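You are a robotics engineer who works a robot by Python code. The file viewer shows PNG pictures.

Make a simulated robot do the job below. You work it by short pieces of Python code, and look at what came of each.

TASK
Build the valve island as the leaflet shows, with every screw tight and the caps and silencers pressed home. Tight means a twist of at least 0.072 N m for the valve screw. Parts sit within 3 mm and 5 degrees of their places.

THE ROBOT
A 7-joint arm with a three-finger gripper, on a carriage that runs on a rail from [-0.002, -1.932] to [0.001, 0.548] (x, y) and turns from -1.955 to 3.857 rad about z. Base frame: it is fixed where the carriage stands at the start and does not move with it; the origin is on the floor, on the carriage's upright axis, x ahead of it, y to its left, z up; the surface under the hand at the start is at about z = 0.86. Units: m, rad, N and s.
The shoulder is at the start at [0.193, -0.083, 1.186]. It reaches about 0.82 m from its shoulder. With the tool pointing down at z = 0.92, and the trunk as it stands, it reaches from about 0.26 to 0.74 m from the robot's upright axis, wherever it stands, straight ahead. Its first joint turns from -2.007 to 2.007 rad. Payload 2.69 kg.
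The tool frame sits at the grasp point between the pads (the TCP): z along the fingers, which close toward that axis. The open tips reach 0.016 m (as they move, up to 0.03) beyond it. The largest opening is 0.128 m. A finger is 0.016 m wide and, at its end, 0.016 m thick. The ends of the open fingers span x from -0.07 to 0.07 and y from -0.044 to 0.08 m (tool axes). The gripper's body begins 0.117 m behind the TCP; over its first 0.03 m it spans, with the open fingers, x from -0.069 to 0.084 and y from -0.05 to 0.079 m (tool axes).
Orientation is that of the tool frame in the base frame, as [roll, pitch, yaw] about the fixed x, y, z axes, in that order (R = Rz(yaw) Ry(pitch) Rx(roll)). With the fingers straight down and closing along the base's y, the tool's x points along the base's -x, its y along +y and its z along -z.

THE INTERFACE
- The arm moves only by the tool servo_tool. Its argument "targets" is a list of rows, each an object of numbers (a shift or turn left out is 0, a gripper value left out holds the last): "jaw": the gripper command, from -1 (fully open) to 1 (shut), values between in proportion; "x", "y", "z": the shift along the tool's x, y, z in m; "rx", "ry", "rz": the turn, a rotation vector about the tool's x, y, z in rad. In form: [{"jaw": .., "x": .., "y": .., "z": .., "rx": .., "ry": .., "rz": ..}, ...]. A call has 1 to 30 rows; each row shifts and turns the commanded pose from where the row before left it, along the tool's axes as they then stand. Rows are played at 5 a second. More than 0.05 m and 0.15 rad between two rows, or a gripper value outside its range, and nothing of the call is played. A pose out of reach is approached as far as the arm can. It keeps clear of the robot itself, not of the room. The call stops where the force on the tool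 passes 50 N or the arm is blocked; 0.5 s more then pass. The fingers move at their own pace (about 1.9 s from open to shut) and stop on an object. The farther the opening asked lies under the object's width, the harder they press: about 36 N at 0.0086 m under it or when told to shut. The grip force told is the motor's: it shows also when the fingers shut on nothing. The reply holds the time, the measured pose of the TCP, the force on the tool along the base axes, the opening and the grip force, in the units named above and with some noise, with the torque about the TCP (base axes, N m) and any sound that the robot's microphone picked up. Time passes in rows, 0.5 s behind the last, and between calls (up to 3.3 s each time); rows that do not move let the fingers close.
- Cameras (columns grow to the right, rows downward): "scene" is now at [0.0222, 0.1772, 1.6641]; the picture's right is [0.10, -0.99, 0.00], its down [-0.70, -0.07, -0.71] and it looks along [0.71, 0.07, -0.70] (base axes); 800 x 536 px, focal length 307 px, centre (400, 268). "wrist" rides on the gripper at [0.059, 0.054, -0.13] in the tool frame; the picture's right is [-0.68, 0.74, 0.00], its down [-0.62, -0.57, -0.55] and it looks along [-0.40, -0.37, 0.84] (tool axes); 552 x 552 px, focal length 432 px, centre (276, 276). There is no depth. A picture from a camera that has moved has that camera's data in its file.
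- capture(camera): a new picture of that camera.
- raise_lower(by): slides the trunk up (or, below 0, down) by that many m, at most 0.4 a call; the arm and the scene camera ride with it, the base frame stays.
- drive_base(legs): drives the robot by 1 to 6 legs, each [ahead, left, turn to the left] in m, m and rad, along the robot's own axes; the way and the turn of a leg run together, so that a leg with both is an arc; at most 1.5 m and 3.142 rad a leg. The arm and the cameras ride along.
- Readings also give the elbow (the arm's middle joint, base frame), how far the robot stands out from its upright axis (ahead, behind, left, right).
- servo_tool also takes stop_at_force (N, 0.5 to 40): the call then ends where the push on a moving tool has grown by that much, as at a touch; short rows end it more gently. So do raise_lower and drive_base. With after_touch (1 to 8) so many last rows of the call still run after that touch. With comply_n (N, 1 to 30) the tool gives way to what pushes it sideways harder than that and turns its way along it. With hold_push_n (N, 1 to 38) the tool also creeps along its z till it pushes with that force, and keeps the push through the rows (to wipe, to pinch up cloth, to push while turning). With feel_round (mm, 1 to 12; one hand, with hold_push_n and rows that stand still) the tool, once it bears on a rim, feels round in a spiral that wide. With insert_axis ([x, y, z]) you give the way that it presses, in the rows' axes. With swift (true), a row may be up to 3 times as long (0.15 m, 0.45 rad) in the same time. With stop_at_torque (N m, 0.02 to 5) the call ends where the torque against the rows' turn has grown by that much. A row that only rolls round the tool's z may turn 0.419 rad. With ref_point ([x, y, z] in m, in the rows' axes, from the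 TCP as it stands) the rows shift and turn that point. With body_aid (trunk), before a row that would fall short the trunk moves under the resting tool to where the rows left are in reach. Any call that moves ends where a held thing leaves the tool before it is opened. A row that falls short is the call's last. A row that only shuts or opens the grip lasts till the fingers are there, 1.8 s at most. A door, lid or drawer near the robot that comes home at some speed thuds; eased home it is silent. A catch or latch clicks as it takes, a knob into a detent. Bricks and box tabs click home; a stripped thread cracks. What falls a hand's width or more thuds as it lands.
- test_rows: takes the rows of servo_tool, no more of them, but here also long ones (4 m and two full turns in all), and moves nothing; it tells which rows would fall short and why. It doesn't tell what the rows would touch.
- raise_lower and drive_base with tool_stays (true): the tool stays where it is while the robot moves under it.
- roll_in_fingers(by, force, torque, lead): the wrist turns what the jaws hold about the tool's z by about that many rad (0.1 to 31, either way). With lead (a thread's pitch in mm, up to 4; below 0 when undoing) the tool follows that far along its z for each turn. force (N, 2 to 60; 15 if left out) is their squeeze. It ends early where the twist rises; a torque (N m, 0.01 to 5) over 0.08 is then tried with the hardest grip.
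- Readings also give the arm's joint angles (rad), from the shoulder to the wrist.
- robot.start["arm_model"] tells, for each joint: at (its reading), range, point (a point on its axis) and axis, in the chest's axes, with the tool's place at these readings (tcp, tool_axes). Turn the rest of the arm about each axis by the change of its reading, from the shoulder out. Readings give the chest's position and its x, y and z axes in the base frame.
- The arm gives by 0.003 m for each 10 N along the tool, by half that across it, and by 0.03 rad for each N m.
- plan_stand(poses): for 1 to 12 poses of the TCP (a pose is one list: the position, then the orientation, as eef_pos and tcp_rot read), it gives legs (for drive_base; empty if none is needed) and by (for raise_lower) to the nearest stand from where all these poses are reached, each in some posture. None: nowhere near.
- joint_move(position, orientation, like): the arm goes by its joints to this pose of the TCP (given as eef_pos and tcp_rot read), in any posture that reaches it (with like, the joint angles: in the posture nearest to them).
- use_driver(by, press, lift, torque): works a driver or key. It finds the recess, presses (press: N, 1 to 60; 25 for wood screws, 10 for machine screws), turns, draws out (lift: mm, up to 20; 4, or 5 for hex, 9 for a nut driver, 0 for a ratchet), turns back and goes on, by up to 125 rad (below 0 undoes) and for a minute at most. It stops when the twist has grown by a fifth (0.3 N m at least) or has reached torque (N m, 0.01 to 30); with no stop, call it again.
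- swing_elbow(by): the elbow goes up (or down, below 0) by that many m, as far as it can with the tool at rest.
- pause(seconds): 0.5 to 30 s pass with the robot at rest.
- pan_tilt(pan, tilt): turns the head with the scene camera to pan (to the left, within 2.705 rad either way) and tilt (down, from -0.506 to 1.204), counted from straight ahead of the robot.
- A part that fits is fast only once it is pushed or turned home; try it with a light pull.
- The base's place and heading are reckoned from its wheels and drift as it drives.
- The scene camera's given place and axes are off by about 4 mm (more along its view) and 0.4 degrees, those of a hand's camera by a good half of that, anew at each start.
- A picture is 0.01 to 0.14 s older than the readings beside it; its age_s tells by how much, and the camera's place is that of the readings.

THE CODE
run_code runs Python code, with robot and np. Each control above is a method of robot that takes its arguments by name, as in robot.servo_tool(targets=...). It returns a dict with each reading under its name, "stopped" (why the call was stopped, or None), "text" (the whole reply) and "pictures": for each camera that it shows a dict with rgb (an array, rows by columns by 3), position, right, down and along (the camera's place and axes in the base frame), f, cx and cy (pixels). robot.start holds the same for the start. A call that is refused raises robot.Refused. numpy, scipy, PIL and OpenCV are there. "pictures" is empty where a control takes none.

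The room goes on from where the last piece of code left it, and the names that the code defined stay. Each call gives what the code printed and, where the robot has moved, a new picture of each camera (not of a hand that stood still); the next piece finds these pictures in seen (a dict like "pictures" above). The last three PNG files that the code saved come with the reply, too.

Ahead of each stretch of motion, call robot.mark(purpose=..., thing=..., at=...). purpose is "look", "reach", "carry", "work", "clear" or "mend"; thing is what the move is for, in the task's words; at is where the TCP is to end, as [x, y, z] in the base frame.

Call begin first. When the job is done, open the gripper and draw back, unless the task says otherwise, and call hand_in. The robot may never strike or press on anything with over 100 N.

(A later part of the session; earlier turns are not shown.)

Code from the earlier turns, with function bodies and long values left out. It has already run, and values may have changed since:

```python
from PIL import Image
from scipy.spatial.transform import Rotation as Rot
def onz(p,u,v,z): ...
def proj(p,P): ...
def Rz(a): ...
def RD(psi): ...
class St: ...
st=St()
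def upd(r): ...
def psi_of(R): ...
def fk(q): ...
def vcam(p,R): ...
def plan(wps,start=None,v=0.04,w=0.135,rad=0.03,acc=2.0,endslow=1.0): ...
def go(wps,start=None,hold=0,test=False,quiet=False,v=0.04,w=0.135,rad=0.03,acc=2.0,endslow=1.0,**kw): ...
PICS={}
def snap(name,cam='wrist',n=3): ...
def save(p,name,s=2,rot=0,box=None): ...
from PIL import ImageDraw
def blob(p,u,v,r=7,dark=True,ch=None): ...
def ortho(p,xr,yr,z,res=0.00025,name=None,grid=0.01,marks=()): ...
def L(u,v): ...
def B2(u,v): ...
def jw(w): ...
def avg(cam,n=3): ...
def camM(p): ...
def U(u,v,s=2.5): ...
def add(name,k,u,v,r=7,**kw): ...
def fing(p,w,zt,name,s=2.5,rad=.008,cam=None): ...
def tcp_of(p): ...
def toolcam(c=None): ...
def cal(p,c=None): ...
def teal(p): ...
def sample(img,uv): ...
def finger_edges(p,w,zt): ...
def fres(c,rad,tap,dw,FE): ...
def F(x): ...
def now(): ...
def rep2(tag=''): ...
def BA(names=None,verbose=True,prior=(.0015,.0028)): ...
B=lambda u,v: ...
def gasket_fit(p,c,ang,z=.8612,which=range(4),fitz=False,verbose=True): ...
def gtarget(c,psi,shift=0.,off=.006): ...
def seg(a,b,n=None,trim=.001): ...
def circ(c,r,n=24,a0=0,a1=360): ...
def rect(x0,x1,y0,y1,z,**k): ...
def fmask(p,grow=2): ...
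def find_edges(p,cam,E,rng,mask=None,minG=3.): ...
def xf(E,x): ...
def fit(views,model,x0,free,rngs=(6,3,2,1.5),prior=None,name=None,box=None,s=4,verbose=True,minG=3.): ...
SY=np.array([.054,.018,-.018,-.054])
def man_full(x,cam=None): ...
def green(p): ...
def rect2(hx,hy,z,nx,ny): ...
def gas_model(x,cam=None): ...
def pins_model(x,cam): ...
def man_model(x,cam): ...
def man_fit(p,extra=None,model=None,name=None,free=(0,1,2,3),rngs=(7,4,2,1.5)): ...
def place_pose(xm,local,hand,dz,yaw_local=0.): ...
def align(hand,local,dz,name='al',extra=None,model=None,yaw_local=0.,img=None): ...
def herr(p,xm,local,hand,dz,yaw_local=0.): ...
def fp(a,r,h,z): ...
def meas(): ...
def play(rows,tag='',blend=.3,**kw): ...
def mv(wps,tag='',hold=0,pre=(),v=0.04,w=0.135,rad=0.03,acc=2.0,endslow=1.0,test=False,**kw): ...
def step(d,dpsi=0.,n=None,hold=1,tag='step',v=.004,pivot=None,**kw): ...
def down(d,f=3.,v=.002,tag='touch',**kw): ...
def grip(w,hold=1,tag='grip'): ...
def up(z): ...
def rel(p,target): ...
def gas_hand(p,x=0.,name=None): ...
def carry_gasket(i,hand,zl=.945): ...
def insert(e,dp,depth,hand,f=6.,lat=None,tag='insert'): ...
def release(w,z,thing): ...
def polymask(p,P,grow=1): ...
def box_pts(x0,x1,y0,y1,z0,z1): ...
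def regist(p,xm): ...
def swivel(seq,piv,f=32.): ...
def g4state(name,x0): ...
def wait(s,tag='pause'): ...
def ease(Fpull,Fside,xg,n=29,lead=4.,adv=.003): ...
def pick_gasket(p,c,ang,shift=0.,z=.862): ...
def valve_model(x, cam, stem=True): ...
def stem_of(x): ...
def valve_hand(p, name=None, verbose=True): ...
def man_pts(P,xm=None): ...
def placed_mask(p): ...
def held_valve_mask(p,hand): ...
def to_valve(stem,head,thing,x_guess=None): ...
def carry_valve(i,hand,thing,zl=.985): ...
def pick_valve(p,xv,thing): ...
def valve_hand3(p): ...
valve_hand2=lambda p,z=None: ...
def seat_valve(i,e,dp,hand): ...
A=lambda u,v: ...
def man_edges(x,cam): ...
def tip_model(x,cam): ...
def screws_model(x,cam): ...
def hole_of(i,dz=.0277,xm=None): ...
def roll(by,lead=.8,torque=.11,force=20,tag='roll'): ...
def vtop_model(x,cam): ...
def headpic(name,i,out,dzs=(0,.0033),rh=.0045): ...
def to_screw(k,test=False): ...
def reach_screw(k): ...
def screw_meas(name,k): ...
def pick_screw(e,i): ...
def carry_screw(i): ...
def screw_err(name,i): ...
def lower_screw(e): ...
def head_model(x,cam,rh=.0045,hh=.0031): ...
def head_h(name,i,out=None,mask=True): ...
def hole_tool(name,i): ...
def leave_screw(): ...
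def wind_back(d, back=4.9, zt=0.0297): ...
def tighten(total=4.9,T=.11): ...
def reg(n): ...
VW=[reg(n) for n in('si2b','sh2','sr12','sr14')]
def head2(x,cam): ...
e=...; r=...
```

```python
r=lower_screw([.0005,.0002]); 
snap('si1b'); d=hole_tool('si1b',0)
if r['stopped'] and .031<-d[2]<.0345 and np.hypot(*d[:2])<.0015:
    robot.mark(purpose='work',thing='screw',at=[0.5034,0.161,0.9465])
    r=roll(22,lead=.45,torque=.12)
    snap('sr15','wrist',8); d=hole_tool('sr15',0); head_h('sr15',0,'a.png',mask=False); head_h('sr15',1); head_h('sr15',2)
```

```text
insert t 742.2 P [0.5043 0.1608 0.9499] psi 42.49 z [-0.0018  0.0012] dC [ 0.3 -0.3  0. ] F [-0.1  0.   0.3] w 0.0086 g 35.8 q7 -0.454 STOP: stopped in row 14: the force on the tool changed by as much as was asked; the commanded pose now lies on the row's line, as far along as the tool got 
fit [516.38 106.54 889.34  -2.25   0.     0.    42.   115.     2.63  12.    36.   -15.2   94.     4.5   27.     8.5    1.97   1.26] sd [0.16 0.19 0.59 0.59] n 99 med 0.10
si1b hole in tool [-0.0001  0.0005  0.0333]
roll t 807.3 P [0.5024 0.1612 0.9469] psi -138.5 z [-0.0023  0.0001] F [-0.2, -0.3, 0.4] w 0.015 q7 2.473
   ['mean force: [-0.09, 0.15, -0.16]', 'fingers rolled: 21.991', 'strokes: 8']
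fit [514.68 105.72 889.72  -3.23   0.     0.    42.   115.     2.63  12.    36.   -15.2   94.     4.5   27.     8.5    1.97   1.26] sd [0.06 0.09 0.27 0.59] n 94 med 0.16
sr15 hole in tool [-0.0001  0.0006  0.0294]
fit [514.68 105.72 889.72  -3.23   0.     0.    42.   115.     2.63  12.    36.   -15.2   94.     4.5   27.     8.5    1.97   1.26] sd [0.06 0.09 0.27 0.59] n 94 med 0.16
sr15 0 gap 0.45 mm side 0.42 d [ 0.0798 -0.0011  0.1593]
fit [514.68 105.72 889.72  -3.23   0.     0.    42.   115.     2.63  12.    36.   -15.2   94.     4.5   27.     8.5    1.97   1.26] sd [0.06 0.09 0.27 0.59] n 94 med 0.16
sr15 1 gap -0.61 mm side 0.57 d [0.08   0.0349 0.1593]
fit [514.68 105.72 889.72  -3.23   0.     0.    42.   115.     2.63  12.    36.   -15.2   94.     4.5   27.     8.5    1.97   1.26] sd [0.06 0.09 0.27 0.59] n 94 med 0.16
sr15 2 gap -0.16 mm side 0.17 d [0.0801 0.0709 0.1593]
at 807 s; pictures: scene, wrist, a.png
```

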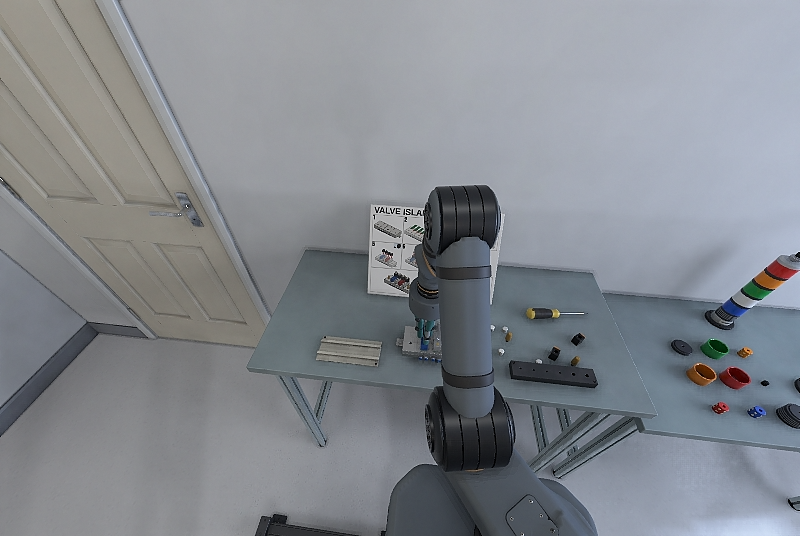

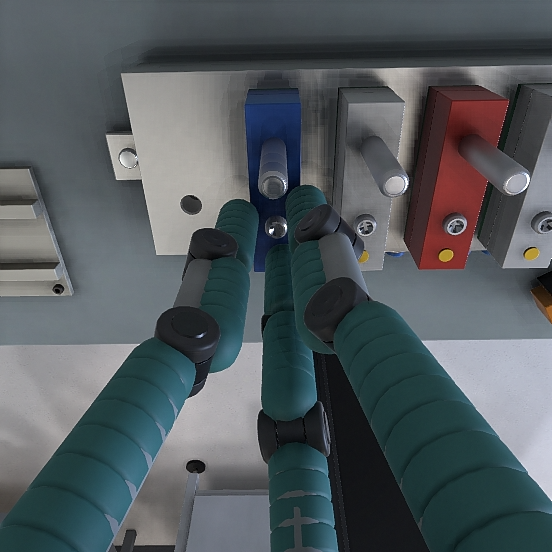

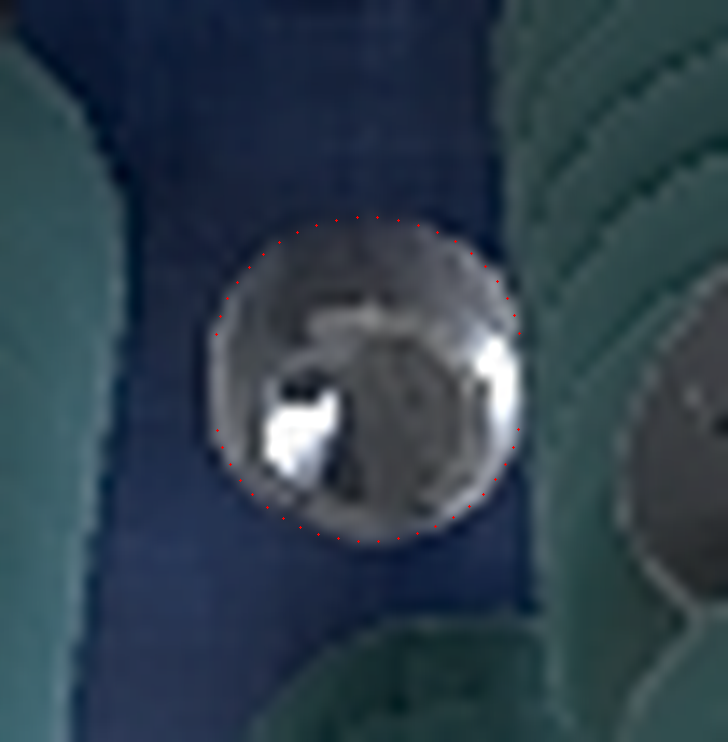

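```python
r=wind_back(d,back=5.1,zt=.0297); p=snap('sr16',n=4); save(p,'a.png',6,box=(216,160,336,300))
c0=st.C[0]+np.array([0,0,-.0297]); t,R=tcp_of(p); h0=t+R@np.array([0,0,.029])
x=fit([(p,p,None)],head_model,[*h0,.0045,.0031],(0,1),rngs=(5,3,2,1.5),name='b.png',s=12); off=x[:2]-h0[:2]; print(off*1000)
if np.linalg.norm(off)<.0015:
    r=tighten(5.1,.11); print(r['torque'])
    snap('sr17',n=6); save(PICS['sr17'],'a.png',6,box=(216,160,336,300))
```

```text
back t 810.9 P [0.503  0.1596 0.947 ] psi 153.67 z [ 0.0031 -0.0034] dC [ 0.3 -0.9 -0.1] F [-1.1 -1.2  1.1] w 0.015 g 0.0 q7 -2.292  
fit [503.72 160.92 918.54   4.5    3.1 ] sd [0.05 0.05] n 44 med 0.15
[0.1591 1.4863]
grip t 812.0 P [0.5036 0.1621 0.9464] psi 153.75 z [ 0.002  -0.0005] dC [ 0.6  1.2 -0.5] F [-1.17  1.55 -0.01] w 0.0086 g 35.8 q7 -2.299  
twist t 820.1 P [0.5038 0.1618 0.9463] psi -65.59 z [0.0034 0.0072] dC [0. 0. 0.] F [-0.2  0.9  0.9] w 0.0086 g 36.3 q7 1.299 STOP: stopped in row 24: the torque grew by the amount asked; the commanded pose is now the measured one 
[0.04, -0.03, 0.06]
at 820 s; pictures: scene, wrist, b.png, a.png
```

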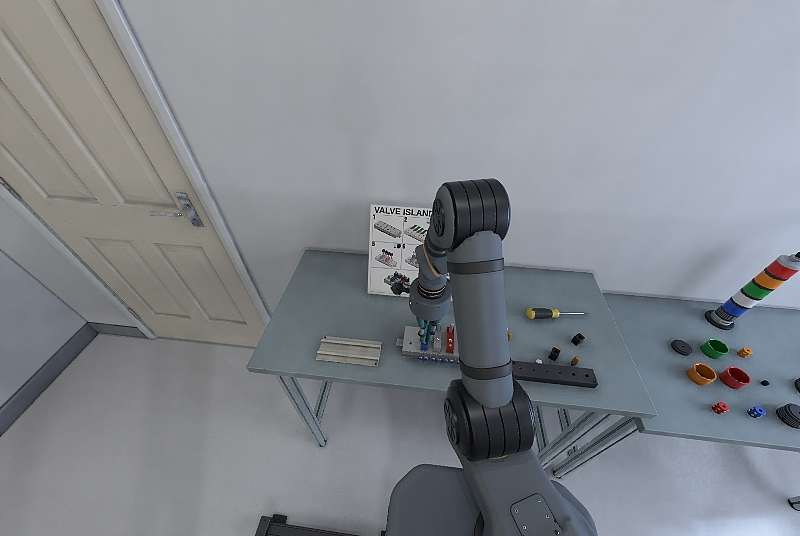

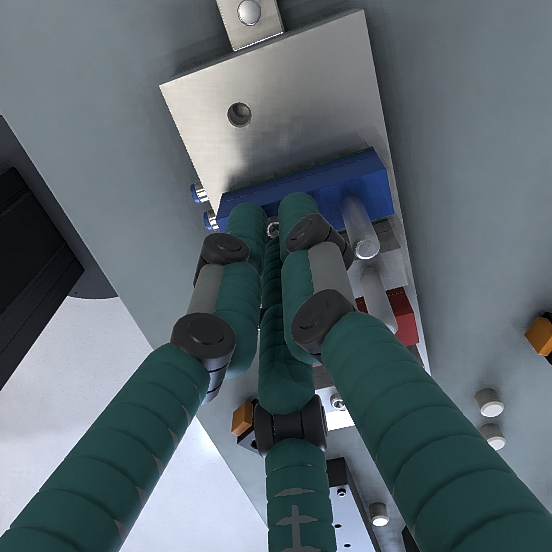

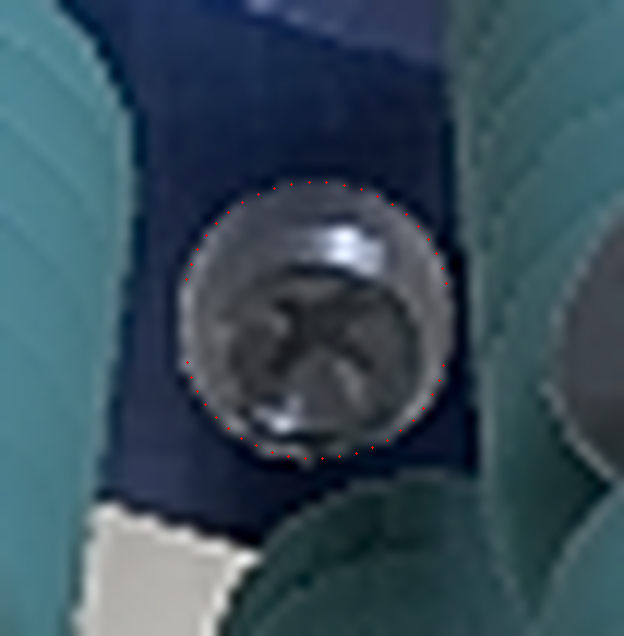

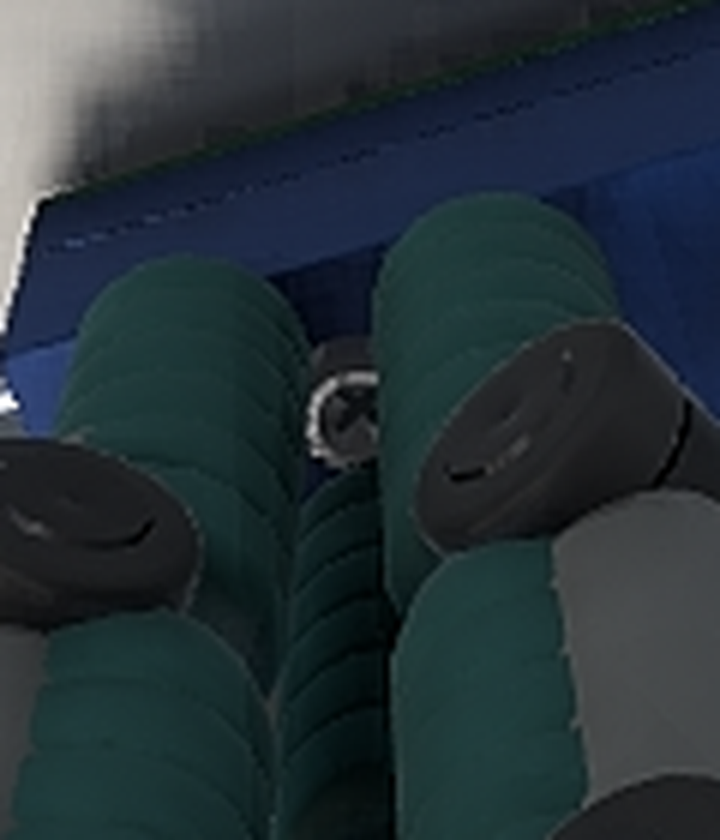

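```python
r=play([dict(rz=.04)]+[dict(rz=.09) for i in range(10)],'twist',stop_at_torque=.13); print(r['torque'])
snap('sr18',n=6); save(PICS['sr18'],'a.png',6,box=(256,160,376,300))
```

```text
twist t 824.2 P [0.504  0.1617 0.9469] psi -118.93 z [-0.0024  0.0035] dC [ 0.2 -0.1  0.6] F [-2.5 -0.8  0.5] w 0.0089 g 35.6 q7 2.161  
[-0.08, 0.06, 0.08]
at 824 s; pictures: scene, wrist, a.png
```

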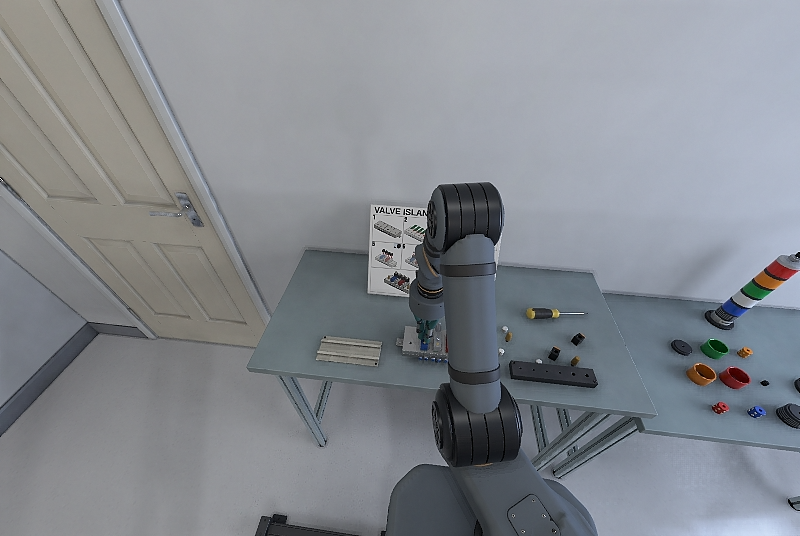

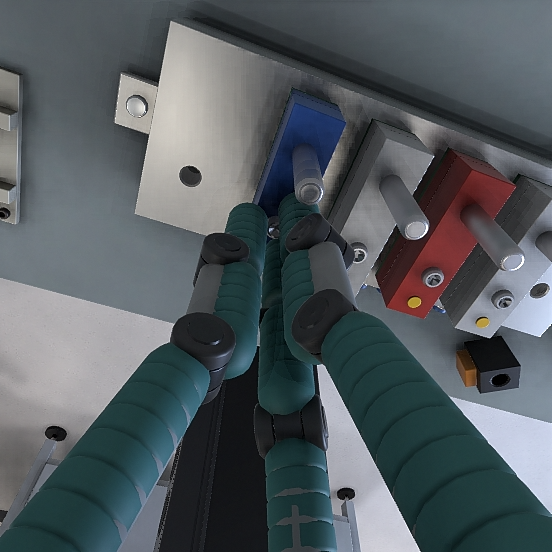

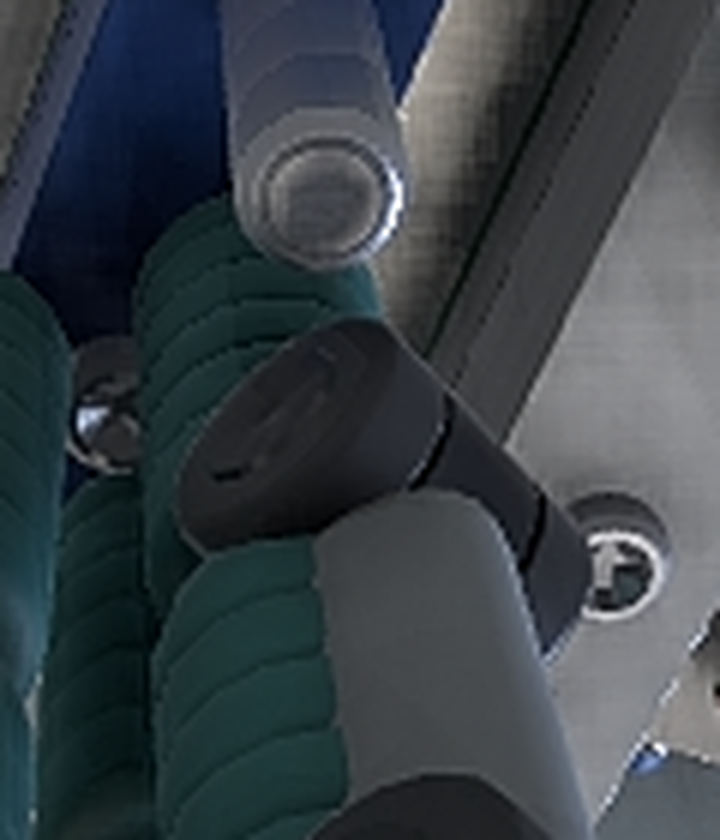

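```python
keys=set()
for l in st.log: keys|=set(l.keys())
print(keys)
std=('clock','eef_pos','tcp_rot','wrist_force','torque:','gripper_width','grasp_force','joint','elbow','trunk','robot x','stands','chest','head pan','mean force')
for l in st.log[-60:]:
    x=[s for s in l['text'].split('\n') if not s.startswith(std)]
    if x: print(l['clock'],[s[:70] for s in x])
T=[]
for k in range(3):
    r=upd(robot.pause(seconds=.5)); T.append(r['torque'])
print(T)
```

```text
{'chest position', 'stopped in row 4', 'stopped in row 10', 'trunk travel left (down, up)', 'stands out', 'strokes', 'chest axes', 'robot x, y, heading', 'tcp_rot', 'stopped in row 9', 'mean force', 'stopped in row 24', 'torque', 'stopped in row 6', 'fingers rolled', 'clock', 'joint angles', 'stopped in row 11', 'stopped in row 3', 'stopped in row 7', 'eef_pos', 'wrist_force', 'elbow', 'stopped', 'text', 'stopped in row 5', 'grasp_force', 'head pan, tilt', 'gripper_width', "joints allow a turn about the tool's z of", 'stopped in row 29', 'stopped in row 14'}
389.5 ['stopped in row 5: the force on the tool changed by as much as was aske']
404.1 ['stopped in row 10: the force on the tool changed by as much as was ask']
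406.3 ['stopped in row 3: the force on the tool changed by as much as was aske']
442.0 ['fingers rolled: 12.497', 'strokes: 5']
494.4 ['fingers rolled: 12.217', 'strokes: 6', 'stopped: it turns too hard, or the strokes slip, at about 0.10 N m']
503.0 ['stopped in row 3: the torque grew by the amount asked; the commanded p']
518.9 ['stopped in row 14: the force on the tool changed by as much as was ask']
582.7 ['fingers rolled: 22.34', 'strokes: 8']
616.3 ['fingers rolled: 3.142', 'strokes: 2', 'stopped: the grip shut on nothing']
633.1 ['stopped in row 7: the torque grew by the amount asked; the commanded p']
635.9 ['stopped in row 9: the torque grew by the amount asked; the commanded p']
651.1 ['stopped in row 14: the force on the tool changed by as much as was ask']
714.2 ['fingers rolled: 21.991', 'strokes: 8']
727.1 ['stopped in row 29: the torque grew by the amount asked; the commanded ']
742.2 ['stopped in row 14: the force on the tool changed by as much as was ask']
807.3 ['fingers rolled: 21.991', 'strokes: 8']
820.1 ['stopped in row 24: the torque grew by the amount asked; the commanded ']
[[0.01, 0.06, 0.07], [-0.05, 0.05, 0.07], [-0.01, 0.06, 0.01]]
at 826 s; pictures: scene, wrist
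```

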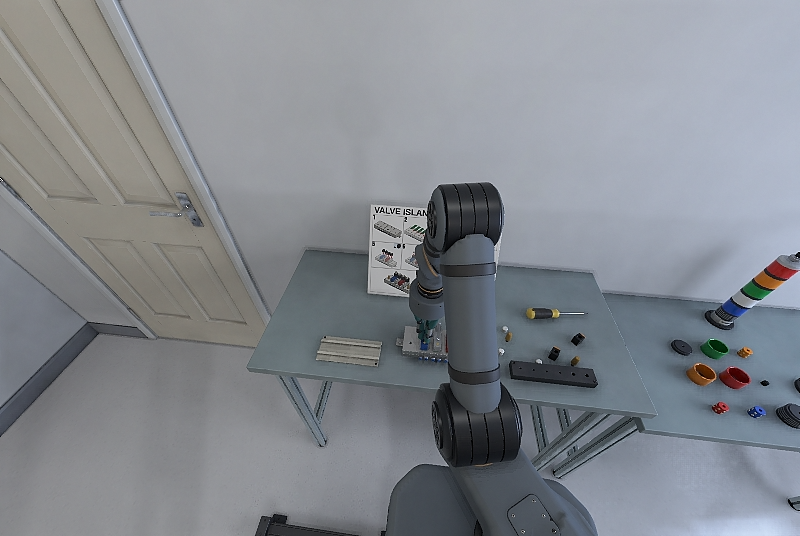

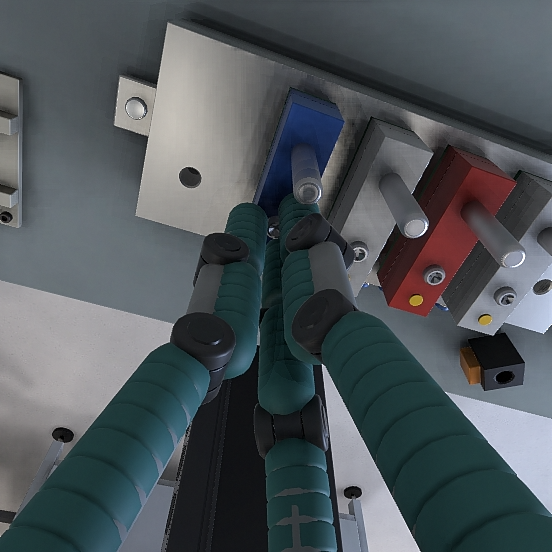

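```python
def crop(n,c,half=45,s=4,g=.55):
    p=PICS[n]; u=proj(p,c); x0,y0=int(u[0])-half,int(u[1])-half
    im=Image.fromarray((255*(p['rgb']/255.)**g).astype(np.uint8)).crop((x0,y0,x0+2*half,y0+2*half)).resize((2*half*s,2*half*s),Image.BICUBIC)
    ImageDraw.Draw(im).text((3,3),n,fill=(255,255,0)); return im
def sheet(items,name,cols=4,**kw):
    ims=[crop(n,c,**kw) for n,c in items]; w=ims[0].width
    W=Image.new('RGB',(w*cols,w*((len(ims)+cols-1)//cols)))
    for k,im in enumerate(ims): W.paste(im,(w*(k%cols),w*(k//cols)))
    W.save(name)
cA=[.641,.010,.873];cB=[.434,-.012,.873];cC=[.525,-.21,.873];cD=[.57,-.26,.873]
sheet([(n,cB) for n in('sr3','sr5','sr12','sr18','si2','sr8','sh3','si1')]+[(n,cA) for n in('sh1','si2b','sr8','sc2g')],'a.png')
sheet([(n,cC) for n in('sc1','sc2g','sc2','sr8')]+[(n,cD) for n in('sc1','sc2g','sc2','sc3')],'b.png')
```

```text
at 826 s; pictures: a.png, b.png
```

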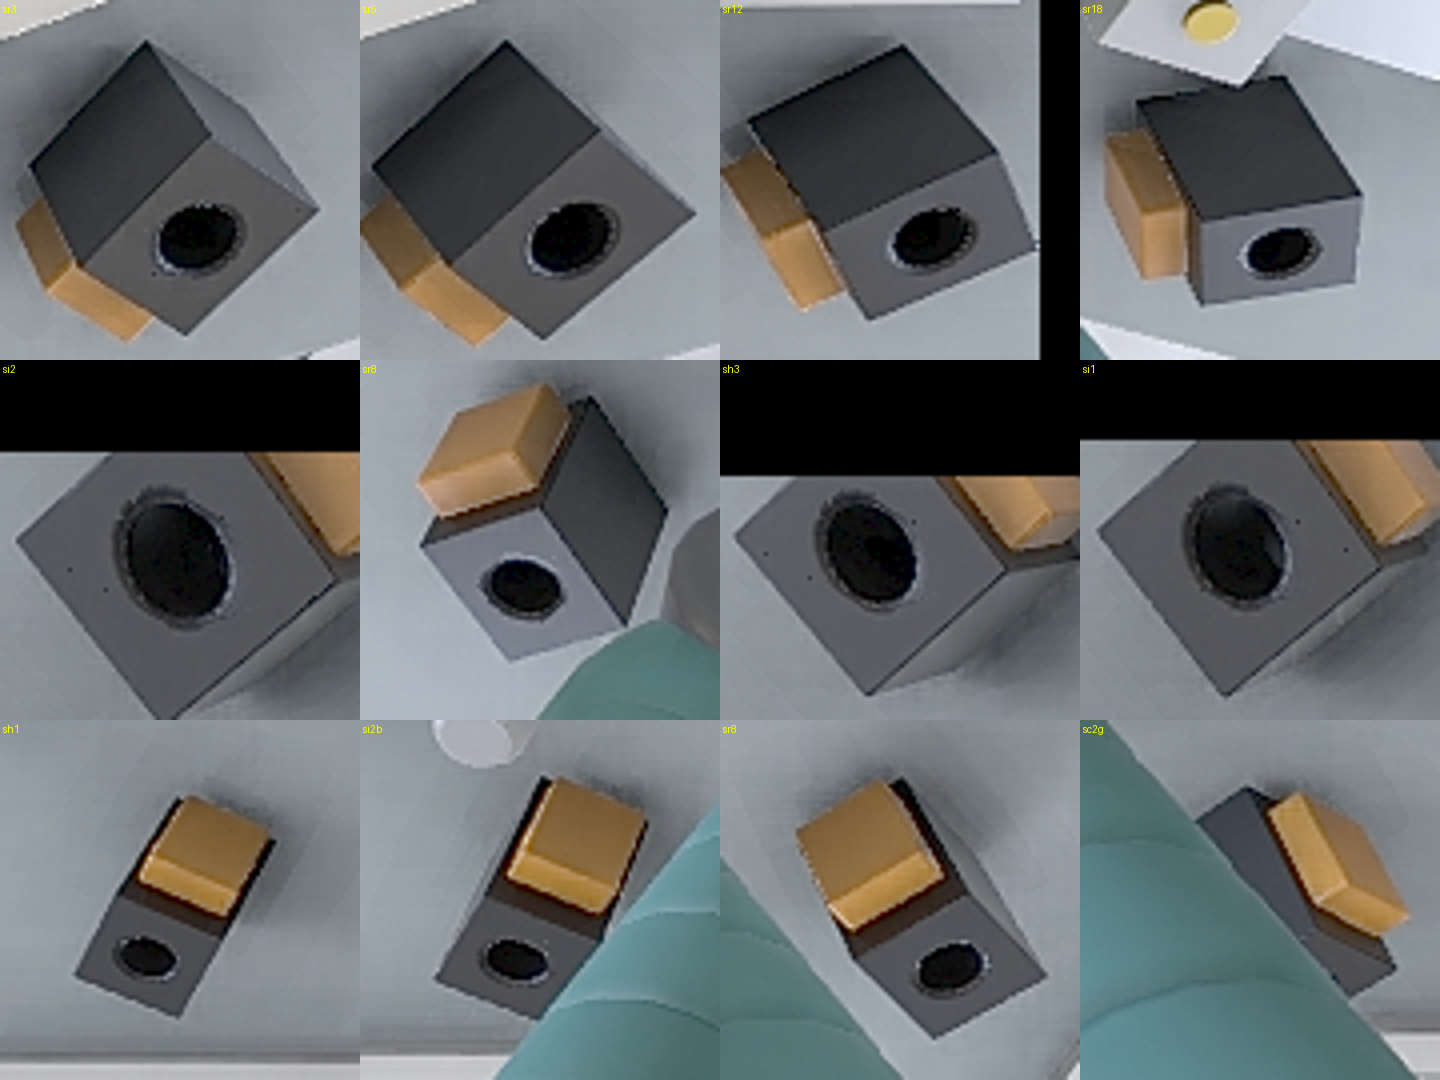

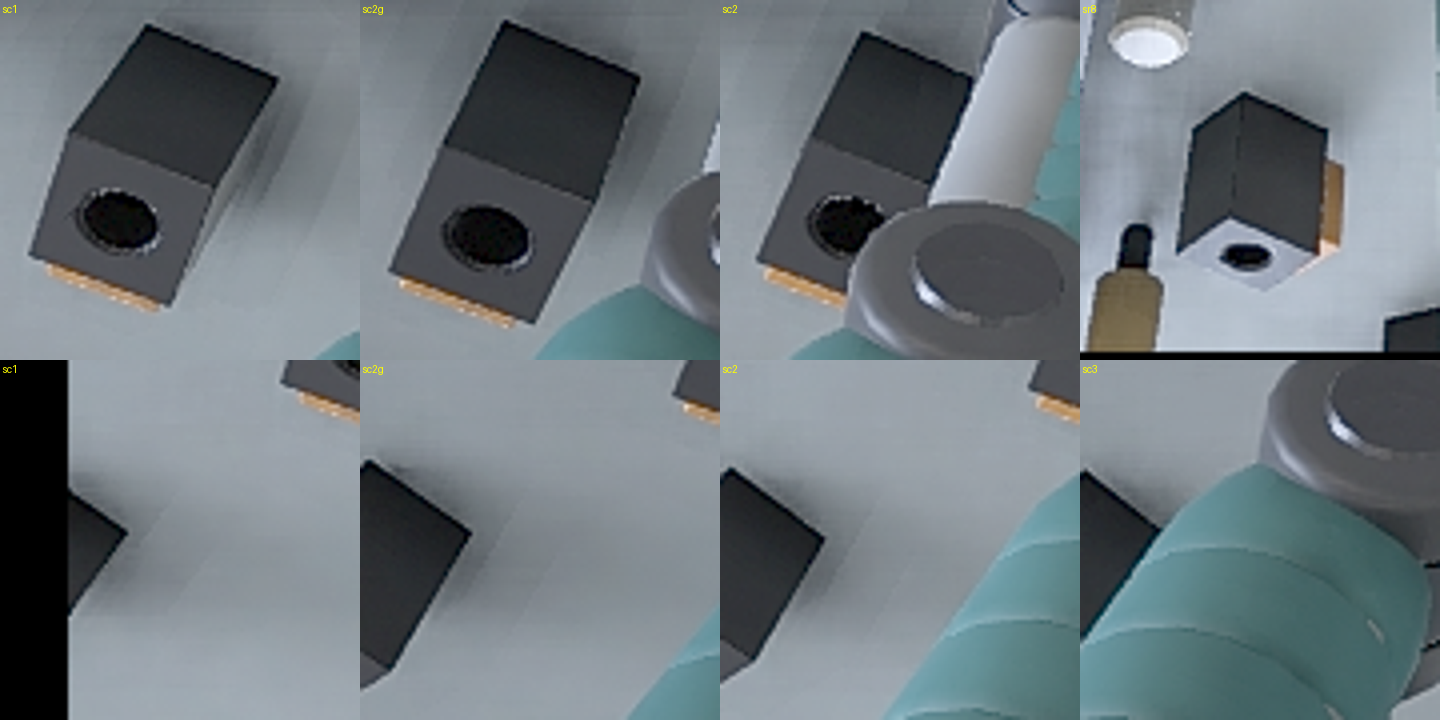

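```python
def box_edges(lo,hi,step=.002):
    E=[]
    for ax in range(3):
        o=[k for k in range(3) if k!=ax]
        for a in(lo,hi):
            for b in(lo,hi):
                p=np.zeros(3);q=np.zeros(3); p[ax]=lo[ax];q[ax]=hi[ax]; p[o[0]]=q[o[0]]=a[o[0]]; p[o[1]]=q[o[1]]=b[o[1]]
                E.append(seg(p,q,8,trim=.0012))
    return np.vstack(E)
def hidden(P,o,lo,hi,eps=.00015):
    lo=np.array(lo)+eps;hi=np.array(hi)-eps; d=o-P; d[np.abs(d)<1e-9]=1e-9
    t0=(lo-P)/d;t1=(hi-P)/d; tn=np.minimum(t0,t1).max(1); tf=np.maximum(t0,t1).min(1)
    return (tf>np.maximum(tn,0))
CD=[.0115,.0115,.010,.026,.005,.006,.008,.004,.022]
def coil_geo(x):
    xb,xf_,hy,H,rh,cl,cy,z0,z1=x[6:15]
    B=([-xb,-hy,-H],[xf_,hy,0]); C=([xf_,-cy,-z1],[xf_+cl,cy,-z0])
    return B,C,np.vstack([box_edges(*B),box_edges(*C),circ((0,0,-.0005),rh,20)])
def coil_vis(x,cam):
    B,C,E=coil_geo(x); R=Rot.from_rotvec([x[4],x[5],0]).as_matrix()@Rot.from_rotvec([0,0,x[3]]).as_matrix(); o=R.T@(np.array(cam['position'])-x[:3])
    v=~(hidden(E[:,:3],o,*B)|hidden(E[:,:3],o,*C)); v[-20:]=True
    return v
def coil_fit(views,x0,free,rngs=(8,5,3,2,1.5),prior=None,name=None,s=5,verbose=True):
    x=np.array(x0,float)
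    for k,rg in enumerate(rngs):
        vis={id(c):coil_vis(x,c) for p,c,m in views}
        x=fit(views,lambda x,c: xf(coil_geo(x)[2][vis[id(c)]],x),x,free,rngs=(rg,),prior=prior,name=name if k==len(rngs)-1 else None,s=s,verbose=verbose and k==len(rngs)-1,minG=1.5)
    return x
def gam(p,g=.6):
    q=dict(p); q['rgb']=(255*(p['rgb']/255.)**g).astype(np.uint8); q.pop('_f',None); return q
def regg(n):
    p=PICS[n]; xm=man_fit(p,placed_mask(p)); return (gam(p),regist(p,xm),fmask(p)|placed_mask(p))
VB=[regg(n) for n in('sr3','sr5','sr12','sr18','si1')]
P=VB[1][1]; u=proj(PICS['sr5'],cB); print(onz(P,int(u[0])-45+212/4,int(u[1])-45+238/4,.8856))
xB=coil_fit(VB,[*onz(P,int(u[0])-45+212/4,int(u[1])-45+238/4,.8856),np.radians(130),0,0,*CD],(0,1,2,3))
xB=coil_fit(VB,xB,(0,1,2,3,6,7,8,9,10,11,12,13,14),rngs=(4,3,2,1.5),name='a.png'); print(np.degrees(xB[3]))
```

```text
fit [516.14 106.8  890.39  -4.05   0.     0.    42.   115.     2.63  12.    36.   -15.2   94.     4.5   27.     8.5    1.97   1.26] sd [0.04 0.03 0.08 0.57] n 131 med 0.18
fit [515.19 106.58 889.38  -3.99   0.     0.    42.   115.     2.63  12.    36.   -15.2   94.     4.5   27.     8.5    1.97   1.26] sd [0.05 0.03 0.06 0.63] n 143 med 0.28
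fit [515.45 106.94 889.88  -2.63   0.     0.    42.   115.     2.63  12.    36.   -15.2   94.     4.5   27.     8.5    1.97   1.26] sd [0.04 0.08 0.15 0.49] n 123 med 0.21
fit [515.38 107.04 890.68 -14.62   0.     0.    42.   115.     2.63  12.    36.   -15.2   94.     4.5   27.     8.5    1.97   1.26] sd [0.05 0.04 0.13 0.63] n 124 med 0.28
fit [515.16 105.88 889.67  -3.67   0.     0.    42.   115.     2.63  12.    36.   -15.2   94.     4.5   27.     8.5    1.97   1.26] sd [0.16 0.18 0.63 0.68] n 105 med 0.14
[ 0.4335 -0.0103  0.8856]
fit [ 434.46   -9.25  887.27 2142.57    0.      0.     11.5    11.5    10.     26.      5.      6.      8.      4.     22.  ] sd [0.04 0.04 0.06 2.82] n 654 med 0.70
fit [ 434.58   -9.51  887.43 2143.01    0.      0.     11.78   11.92    9.81   27.66    4.87    6.95    7.55    5.17   22.77] sd [0.04 0.04 0.06 2.37 0.06 0.06 0.04 0.12 0.03 0.05 0.05 0.08 0.11] n 679 med 0.22
122.78526957262568
at 826 s; pictures: none, as the robot has not moved
```

```python
CD=[.0119,.0119,.0099,.0278,.0049,.007,.0075,.0052,.0228]
ZC=.8596+.0278
def raw(n): p=PICS[n]; return (gam(p),p,fmask(p))
def cguess(n,c,px,half=45,s=4):
    p=PICS[n]; u=proj(p,c); return onz(p,int(u[0])-half+px[0]/s,int(u[1])-half+px[1]/s,ZC)
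VA=[regg('sh1'),regg('si2b'),regg('sh2')]
xA=coil_fit(VA,[*cguess('sh1',cA,(147,237)),np.radians(155),0,0,*CD],(0,1,3),name='a.png'); print(np.degrees(xA[3]))
VC=[raw('sc1'),raw('sc2g'),raw('sc2')]
xC=coil_fit(VC,[*cguess('sc2g',cC,(128,235)),np.radians(-20),0,0,*CD],(0,1,3),name='b.png'); print(np.degrees(xC[3]))
p=PICS['sc3']; g=onz(p,80,382,ZC); print(g, onz(PICS['sc2g'],10,406,ZC))
VD_=[raw('sc3'),raw('sc2g'),raw('sc2')]
xD=coil_fit(VD_,[*g,np.radians(-35),0,0,*CD],(0,1,3),name='c.png'); print(np.degrees(xD[3]))
```

```text
fit [515.21 107.06 889.83  -2.59   0.     0.    42.   115.     2.63  12.    36.   -15.2   94.     4.5   27.     8.5    1.97   1.26] sd [0.05 0.05 0.15 0.49] n 115 med 0.09
fit [514.5  108.23 888.73  -2.72   0.     0.    42.   115.     2.63  12.    36.   -15.2   94.     4.5   27.     8.5    1.97   1.26] sd [0.04 0.03 0.05 0.48] n 159 med 0.17
fit [514.82 107.83 890.42  -3.31   0.     0.    42.   115.     2.63  12.    36.   -15.2   94.     4.5   27.     8.5    1.97   1.26] sd [0.04 0.03 0.06 0.51] n 184 med 0.16
fit [ 642.23    9.04  887.4  2549.32    0.      0.     11.9    11.9     9.9    27.8     4.9     7.      7.5     5.2    22.8 ] sd [0.05 0.04 3.38] n 451 med 0.38
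146.06499069507274
fit [ 522.29 -212.69  887.4  -488.72    0.      0.     11.9    11.9     9.9    27.8     4.9     7.      7.5     5.2    22.8 ] sd [0.05 0.04 3.72] n 234 med 0.36
-28.00164308718756
[ 0.5811 -0.2958  0.8874] [ 0.5799 -0.2945  0.8874]
fit [ 580.67 -295.18  887.4  -940.9     0.      0.     11.9    11.9     9.9    27.8     4.9     7.      7.5     5.2    22.8 ] sd [0.06 0.05 4.54] n 252 med 0.35
-53.9095454873434
at 826 s; pictures: a.png, b.png, c.png
```

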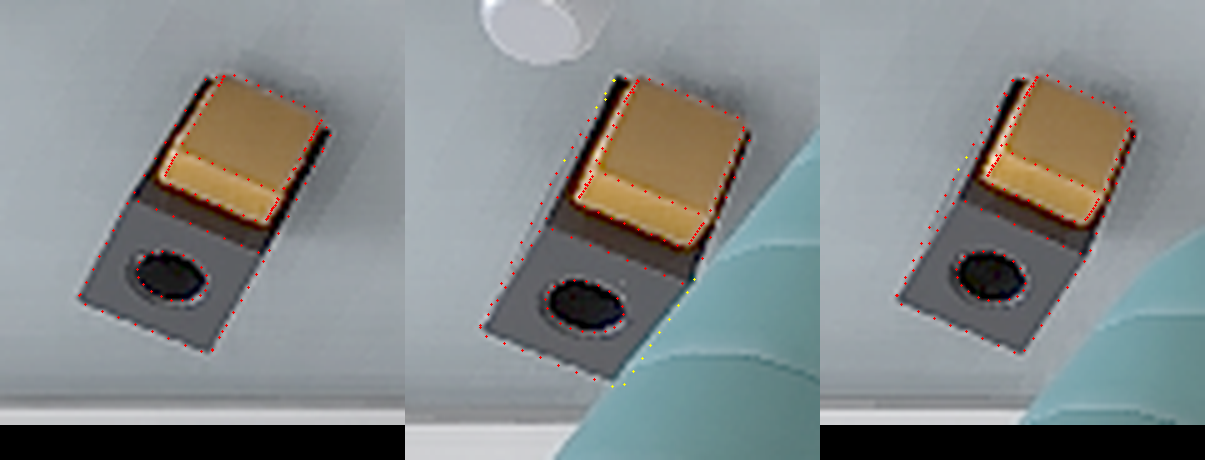

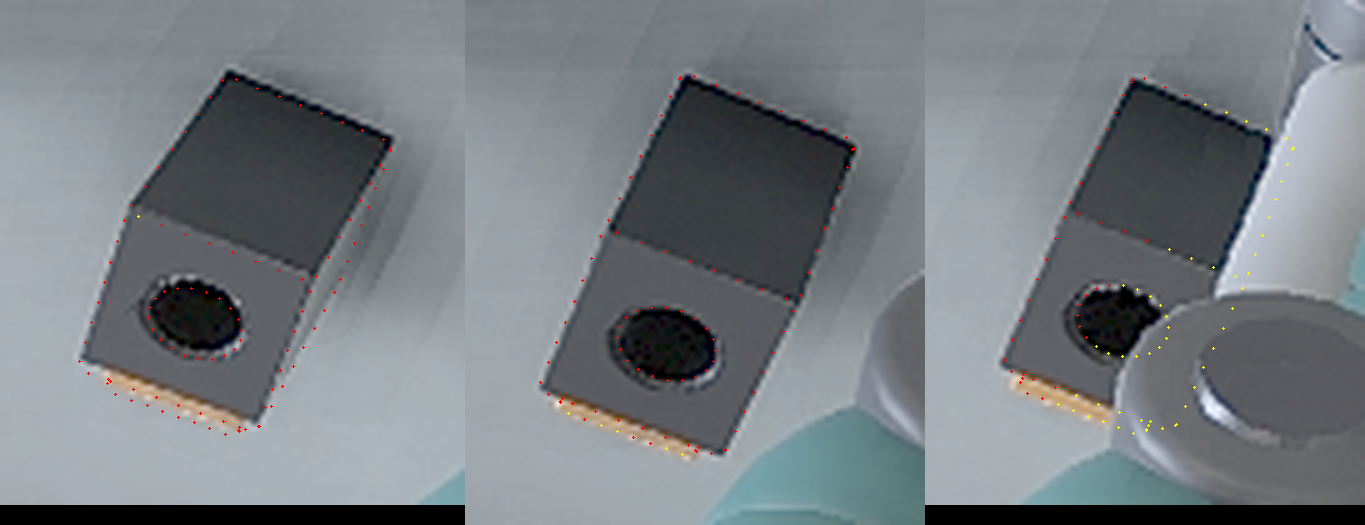

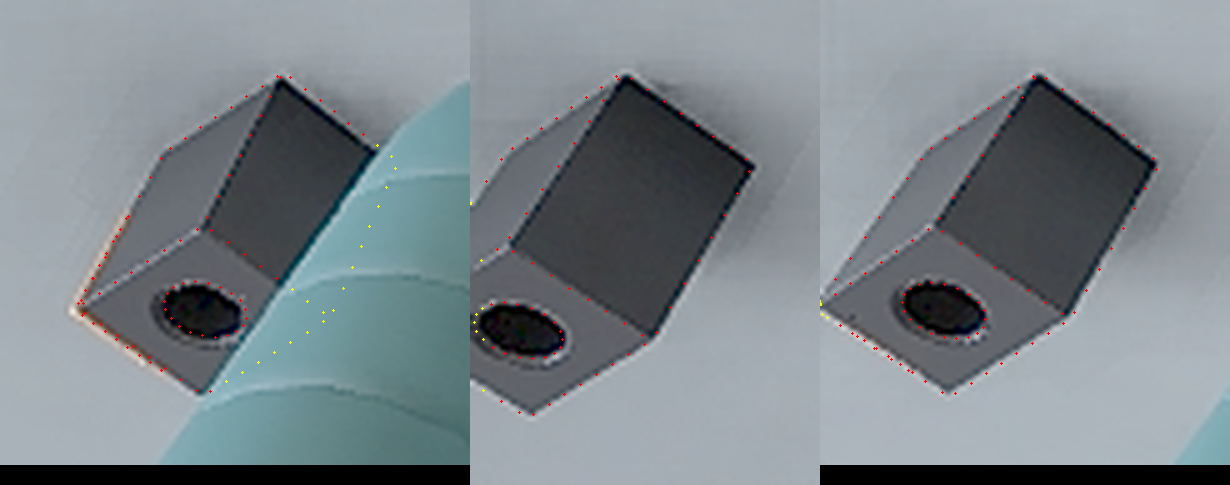

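```python
def dbox(p,lo,hi): 
    d=np.maximum(np.maximum(np.array(lo)-p,p-np.array(hi)),0); return np.linalg.norm(d,axis=-1)
def dcoil(p,conn=True):
    d=dbox(p,[-11.9,-9.9],[11.9,9.9]); return np.minimum(d,dbox(p,[11.9,-7.5],[18.9,7.5])) if conn else d
def rho_min(cx,cy,th,conn=True):
    out=[]
    for a in(90,-30,-150):
        rr=np.arange(35,10,-.01); e=np.array([np.cos(np.radians(a+th)),np.sin(np.radians(a+th))])
        out.append(rr[np.argmax(dcoil(np.array([cx,cy])+rr[:,None]*e,conn)<8)])
    return np.array(out)
from scipy.optimize import minimize
for conn in(True,False):
  for th in range(-30,31,5):
    s=minimize(lambda c: rho_min(c[0],c[1],th,conn).max()+.3*np.ptp(rho_min(c[0],c[1],th,conn)),[0,-3.],method='Nelder-Mead',options=dict(initial_simplex=[[0,-3],[2,-3],[0,-1]]))
    rho=rho_min(*s.x,th,conn); F=np.array([s.x+rho.max()*np.array([np.cos(np.radians(a+th)),np.sin(np.radians(a+th))]) for a in(90,-30,-150)])
    print(conn,th,np.round(s.x,1),np.round(rho,2),'clear nb',np.round(dcoil(F[1:]+[0,36])-8,1),'stem',round(np.linalg.norm(F[0]-[0,36])-12.5,1))
```

```text
True -30 [ 0.8 -0. ] [20.66 20.66 20.66] clear nb [ 0.2 19.3] stem 8.7
True -25 [ 0.7 -0.9] [20.72 20.72 20.72] clear nb [ 0.3 16.7] stem 7.9
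True -20 [ 0.6 -1.7] [20.82 20.82 20.82] clear nb [ 0.7 14.3] stem 7.2
True -15 [ 0.4 -2.4] [20.97 20.97 20.97] clear nb [ 1.5 12. ] stem 6.5
True -10 [ 0. -3.] [21.2  21.19 21.2 ] clear nb [2.5 9.8] stem 6.0
True -5 [-0.1 -3.4] [21.39 21.39 21.38] clear nb [3.8 7.6] stem 5.7
True 0 [ 1.4 -4.2] [22.14 22.14 22.14] clear nb [5.3 4.3] stem 5.7
True 5 [ 3.4 -4.4] [22.41 22.41 22.41] clear nb [7.4 1.3] stem 5.7
True 10 [ 5.3 -3.8] [21.99 21.97 21.99] clear nb [10.6  0.2] stem 5.7
True 15 [ 6.2 -2.8] [21.39 21.39 21.39] clear nb [13.7  0.2] stem 5.6
True 20 [ 6.2 -1.8] [20.99 20.97 20.97] clear nb [16.4  0.2] stem 5.6
True 25 [ 6.2 -0.9] [20.74 20.74 20.74] clear nb [19.   0.2] stem 5.8
True 30 [ 6.2 -0. ] [20.67 20.66 20.66] clear nb [21.6  0.2] stem 6.1
False -30 [ 0.8 -0. ] [20.66 20.66 20.66] clear nb [ 0.2 19.3] stem 8.7
False -25 [ 0.7 -0.9] [20.72 20.72 20.72] clear nb [ 0.3 16.7] stem 7.9
False -20 [ 0.6 -1.7] [20.82 20.82 20.82] clear nb [ 0.7 14.3] stem 7.2
False -15 [ 0.4 -2.4] [20.97 20.97 20.97] clear nb [ 1.5 12. ] stem 6.5
False -10 [ 0. -3.] [21.2  21.19 21.2 ] clear nb [2.5 9.8] stem 6.0
False -5 [-0.1 -3.4] [21.39 21.39 21.39] clear nb [3.8 7.6] stem 5.7
False 0 [ 0.  -3.6] [21.46 21.46 21.46] clear nb [5.6 5.6] stem 5.6
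False 5 [ 0.1 -3.4] [21.39 21.39 21.39] clear nb [7.6 3.8] stem 5.7
False 10 [-0. -3.] [21.19 21.19 21.19] clear nb [9.8 2.5] stem 6.0
False 15 [-0.4 -2.4] [20.97 20.97 20.97] clear nb [12.   1.5] stem 6.5
False 20 [-0.6 -1.7] [20.82 20.82 20.82] clear nb [14.3  0.7] stem 7.2
False 25 [-0.7 -0.9] [20.72 20.72 20.72] clear nb [16.7  0.3] stem 7.9
False 30 [-0.5 -0. ] [20.66 20.41 20.66] clear nb [19.4  0.2] stem 8.6
at 826 s; pictures: none, as the robot has not moved
```

```python
GTH=-5.5; GC=np.array([-.0001,-.0034])
def coil_grip_pose(x):
    yaw=np.degrees(x[3]); c=np.array(x[:3])+Rz(yaw)@np.array([*GC,0]); return c+[0,0,.018],yaw+GTH
def reach_coil(x,name,ps0=None,zt=1.005,test=False):
    g,ps=coil_grip_pose(x); p0,R0=st.C; a=psi_of(R0) if ps0 is None else ps0
    Rm=lambda f: RD(a+(ps-a)*f); L=np.linalg.norm((g-p0)[:2]); u=(g-p0)*[1,1,0]/L
    m=p0+u*L*.5; m[2]=zt; m2=g-u*.012; m2[2]=.975
    if not test: robot.mark(purpose='reach',thing='coil',at=list(g))
    r=mv([(m,Rm(.5),jw(.038)),(m2,Rm(.96)),(g+[0,0,.026],Rm(1))],hold=1,w=.145,tag='hover',test=test)
    if test: return
    return coil_meas(x,name)
def coil_meas(x,name):
    p=snap(name,n=4); x2=coil_fit([(gam(p),p,fmask(p))],x,(0,1,2,3),prior={2:.001},name='b.png'); g,ps=coil_grip_pose(x2); t,R=tcp_of(p)
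    print('e',(g-t)*1000,'psi',ps,psi_of(R)); return g-t,ps-psi_of(R),x2
leave_screw()
e,dp,x2=reach_coil(xC,'cC')
```

```text
release t 826.9 P [0.5019 0.1613 0.9887] psi -119.21 z [0.008  0.0047] dC [-1.3 -0.4 -0.9] F [-0.5  0.2 -0.4] w 0.0124 g 0.0 q7 2.133  
hover t 830.0 P [ 0.5221 -0.2182  0.9303] psi -33.41 z [-0.0033  0.0024] dC [ 1.  -1.8 -0.8] F [0.  0.2 0.1] w 0.0377 g 0.0 q7 -0.07  
fit [ 523.63 -212.99  886.4  -487.66    0.      0.     11.9    11.9     9.9    27.8     4.9     7.      7.5     5.2    22.8 ] sd [0.07 0.2  0.51 4.96] n 87 med 0.28
e [ -0.9458   2.9032 -26.1063] psi -33.44078100975325 -33.43356755678743
at 830 s; pictures: scene, wrist, b.png
```

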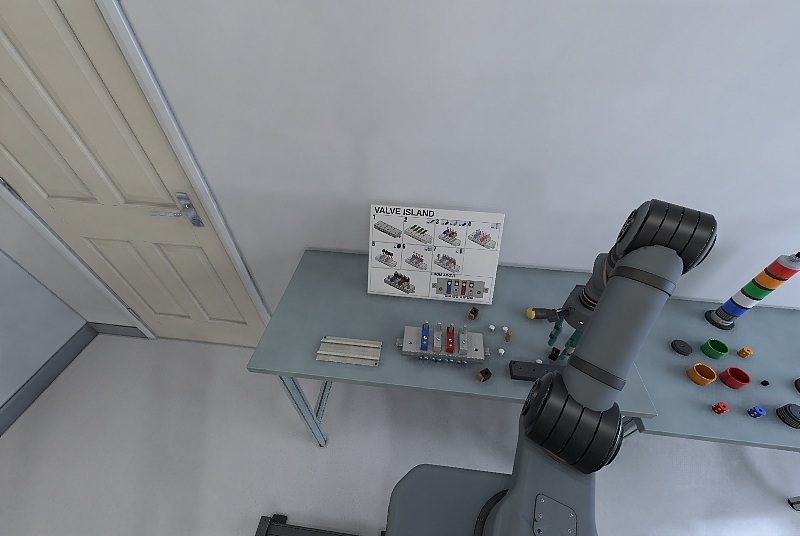

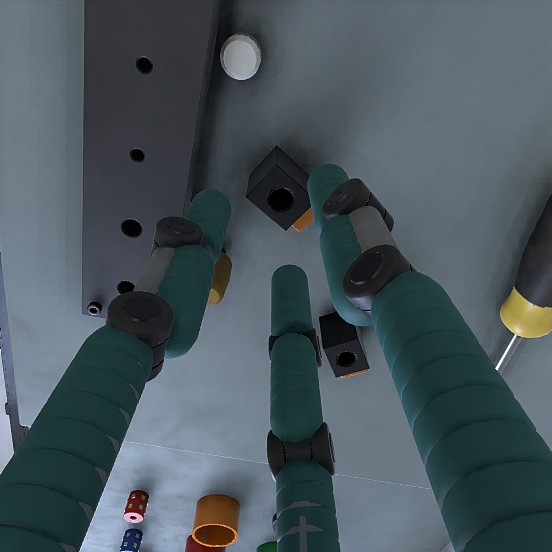

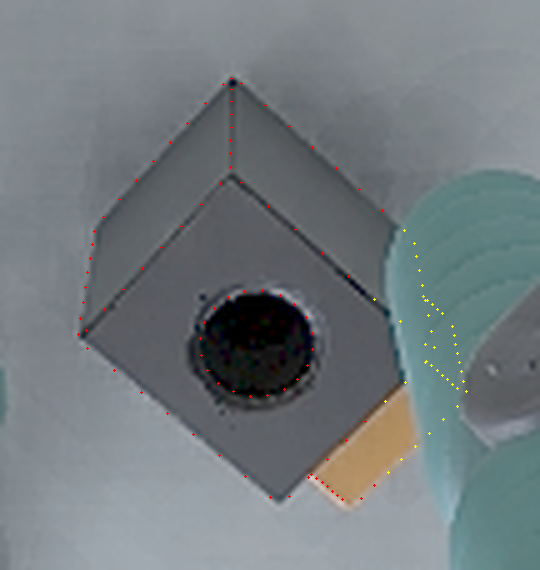

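```python
def pick_coil(e,dp,name):
    pm,Rm=meas(); ps=psi_of(Rm)+dp; tgt=st.C[0]+e+.5*(pm-st.C[0])*[1,1,0]
    a=tgt.copy(); a[2]+=.016
    mv([(a,RD(ps)),(tgt,RD(ps))],v=.012,rad=.006,hold=1,tag='down')
    r=play([dict(jaw=jw(.017)),dict(x=0.)],'grip')
    return coil_inhand(name)
def coil_inhand(name,h0=None,out='b.png'):
    p=snap(name,n=4); t,R=tcp_of(p)
    if h0 is None: h0=[*(RD(GTH).T@np.array([-GC[0],-GC[1],0]))[:2],.018,np.radians(GTH)]
    x0=[*(t+R@np.array(h0[:3])),np.radians(psi_of(R))-h0[3],0,0,*CD]
    x=coil_fit([(gam(p),p,fmask(p))],x0,(0,1,2,3),prior={2:.001},name=out)
    h=R.T@(x[:3]-t); yaw=(np.radians(psi_of(R))-x[3]+np.pi)%(2*np.pi)-np.pi; print('in hand',h*1000,'yaw',np.degrees(yaw))
    return [*h,yaw]
hc=pick_coil(e,dp,'cCg')
```

```text
down t 831.4 P [ 0.5205 -0.215   0.9052] psi -33.44 z [-0.0032 -0.    ] dC [-0.1 -0.4  0.2] F [-0.1 -0.4  0.6] w 0.0377 g 0.0 q7 -0.042  
grip t 832.6 P [ 0.5205 -0.215   0.9051] psi -33.47 z [-0.0026  0.001 ] dC [-0.1 -0.3  0.1] F [ 0.16 -0.07 -0.21] w 0.0275 g 31.4 q7 -0.042  
fit [ 522.42 -212.37  887.6  -477.14    0.      0.     11.9    11.9     9.9    27.8     4.9     7.      7.5     5.2    22.8 ] sd [0.08 0.28 0.59 5.13] n 56 med 0.15
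in hand [ 0.3354  3.4626 18.4425] yaw -6.166594661626202
at 833 s; pictures: scene, wrist, b.png
```

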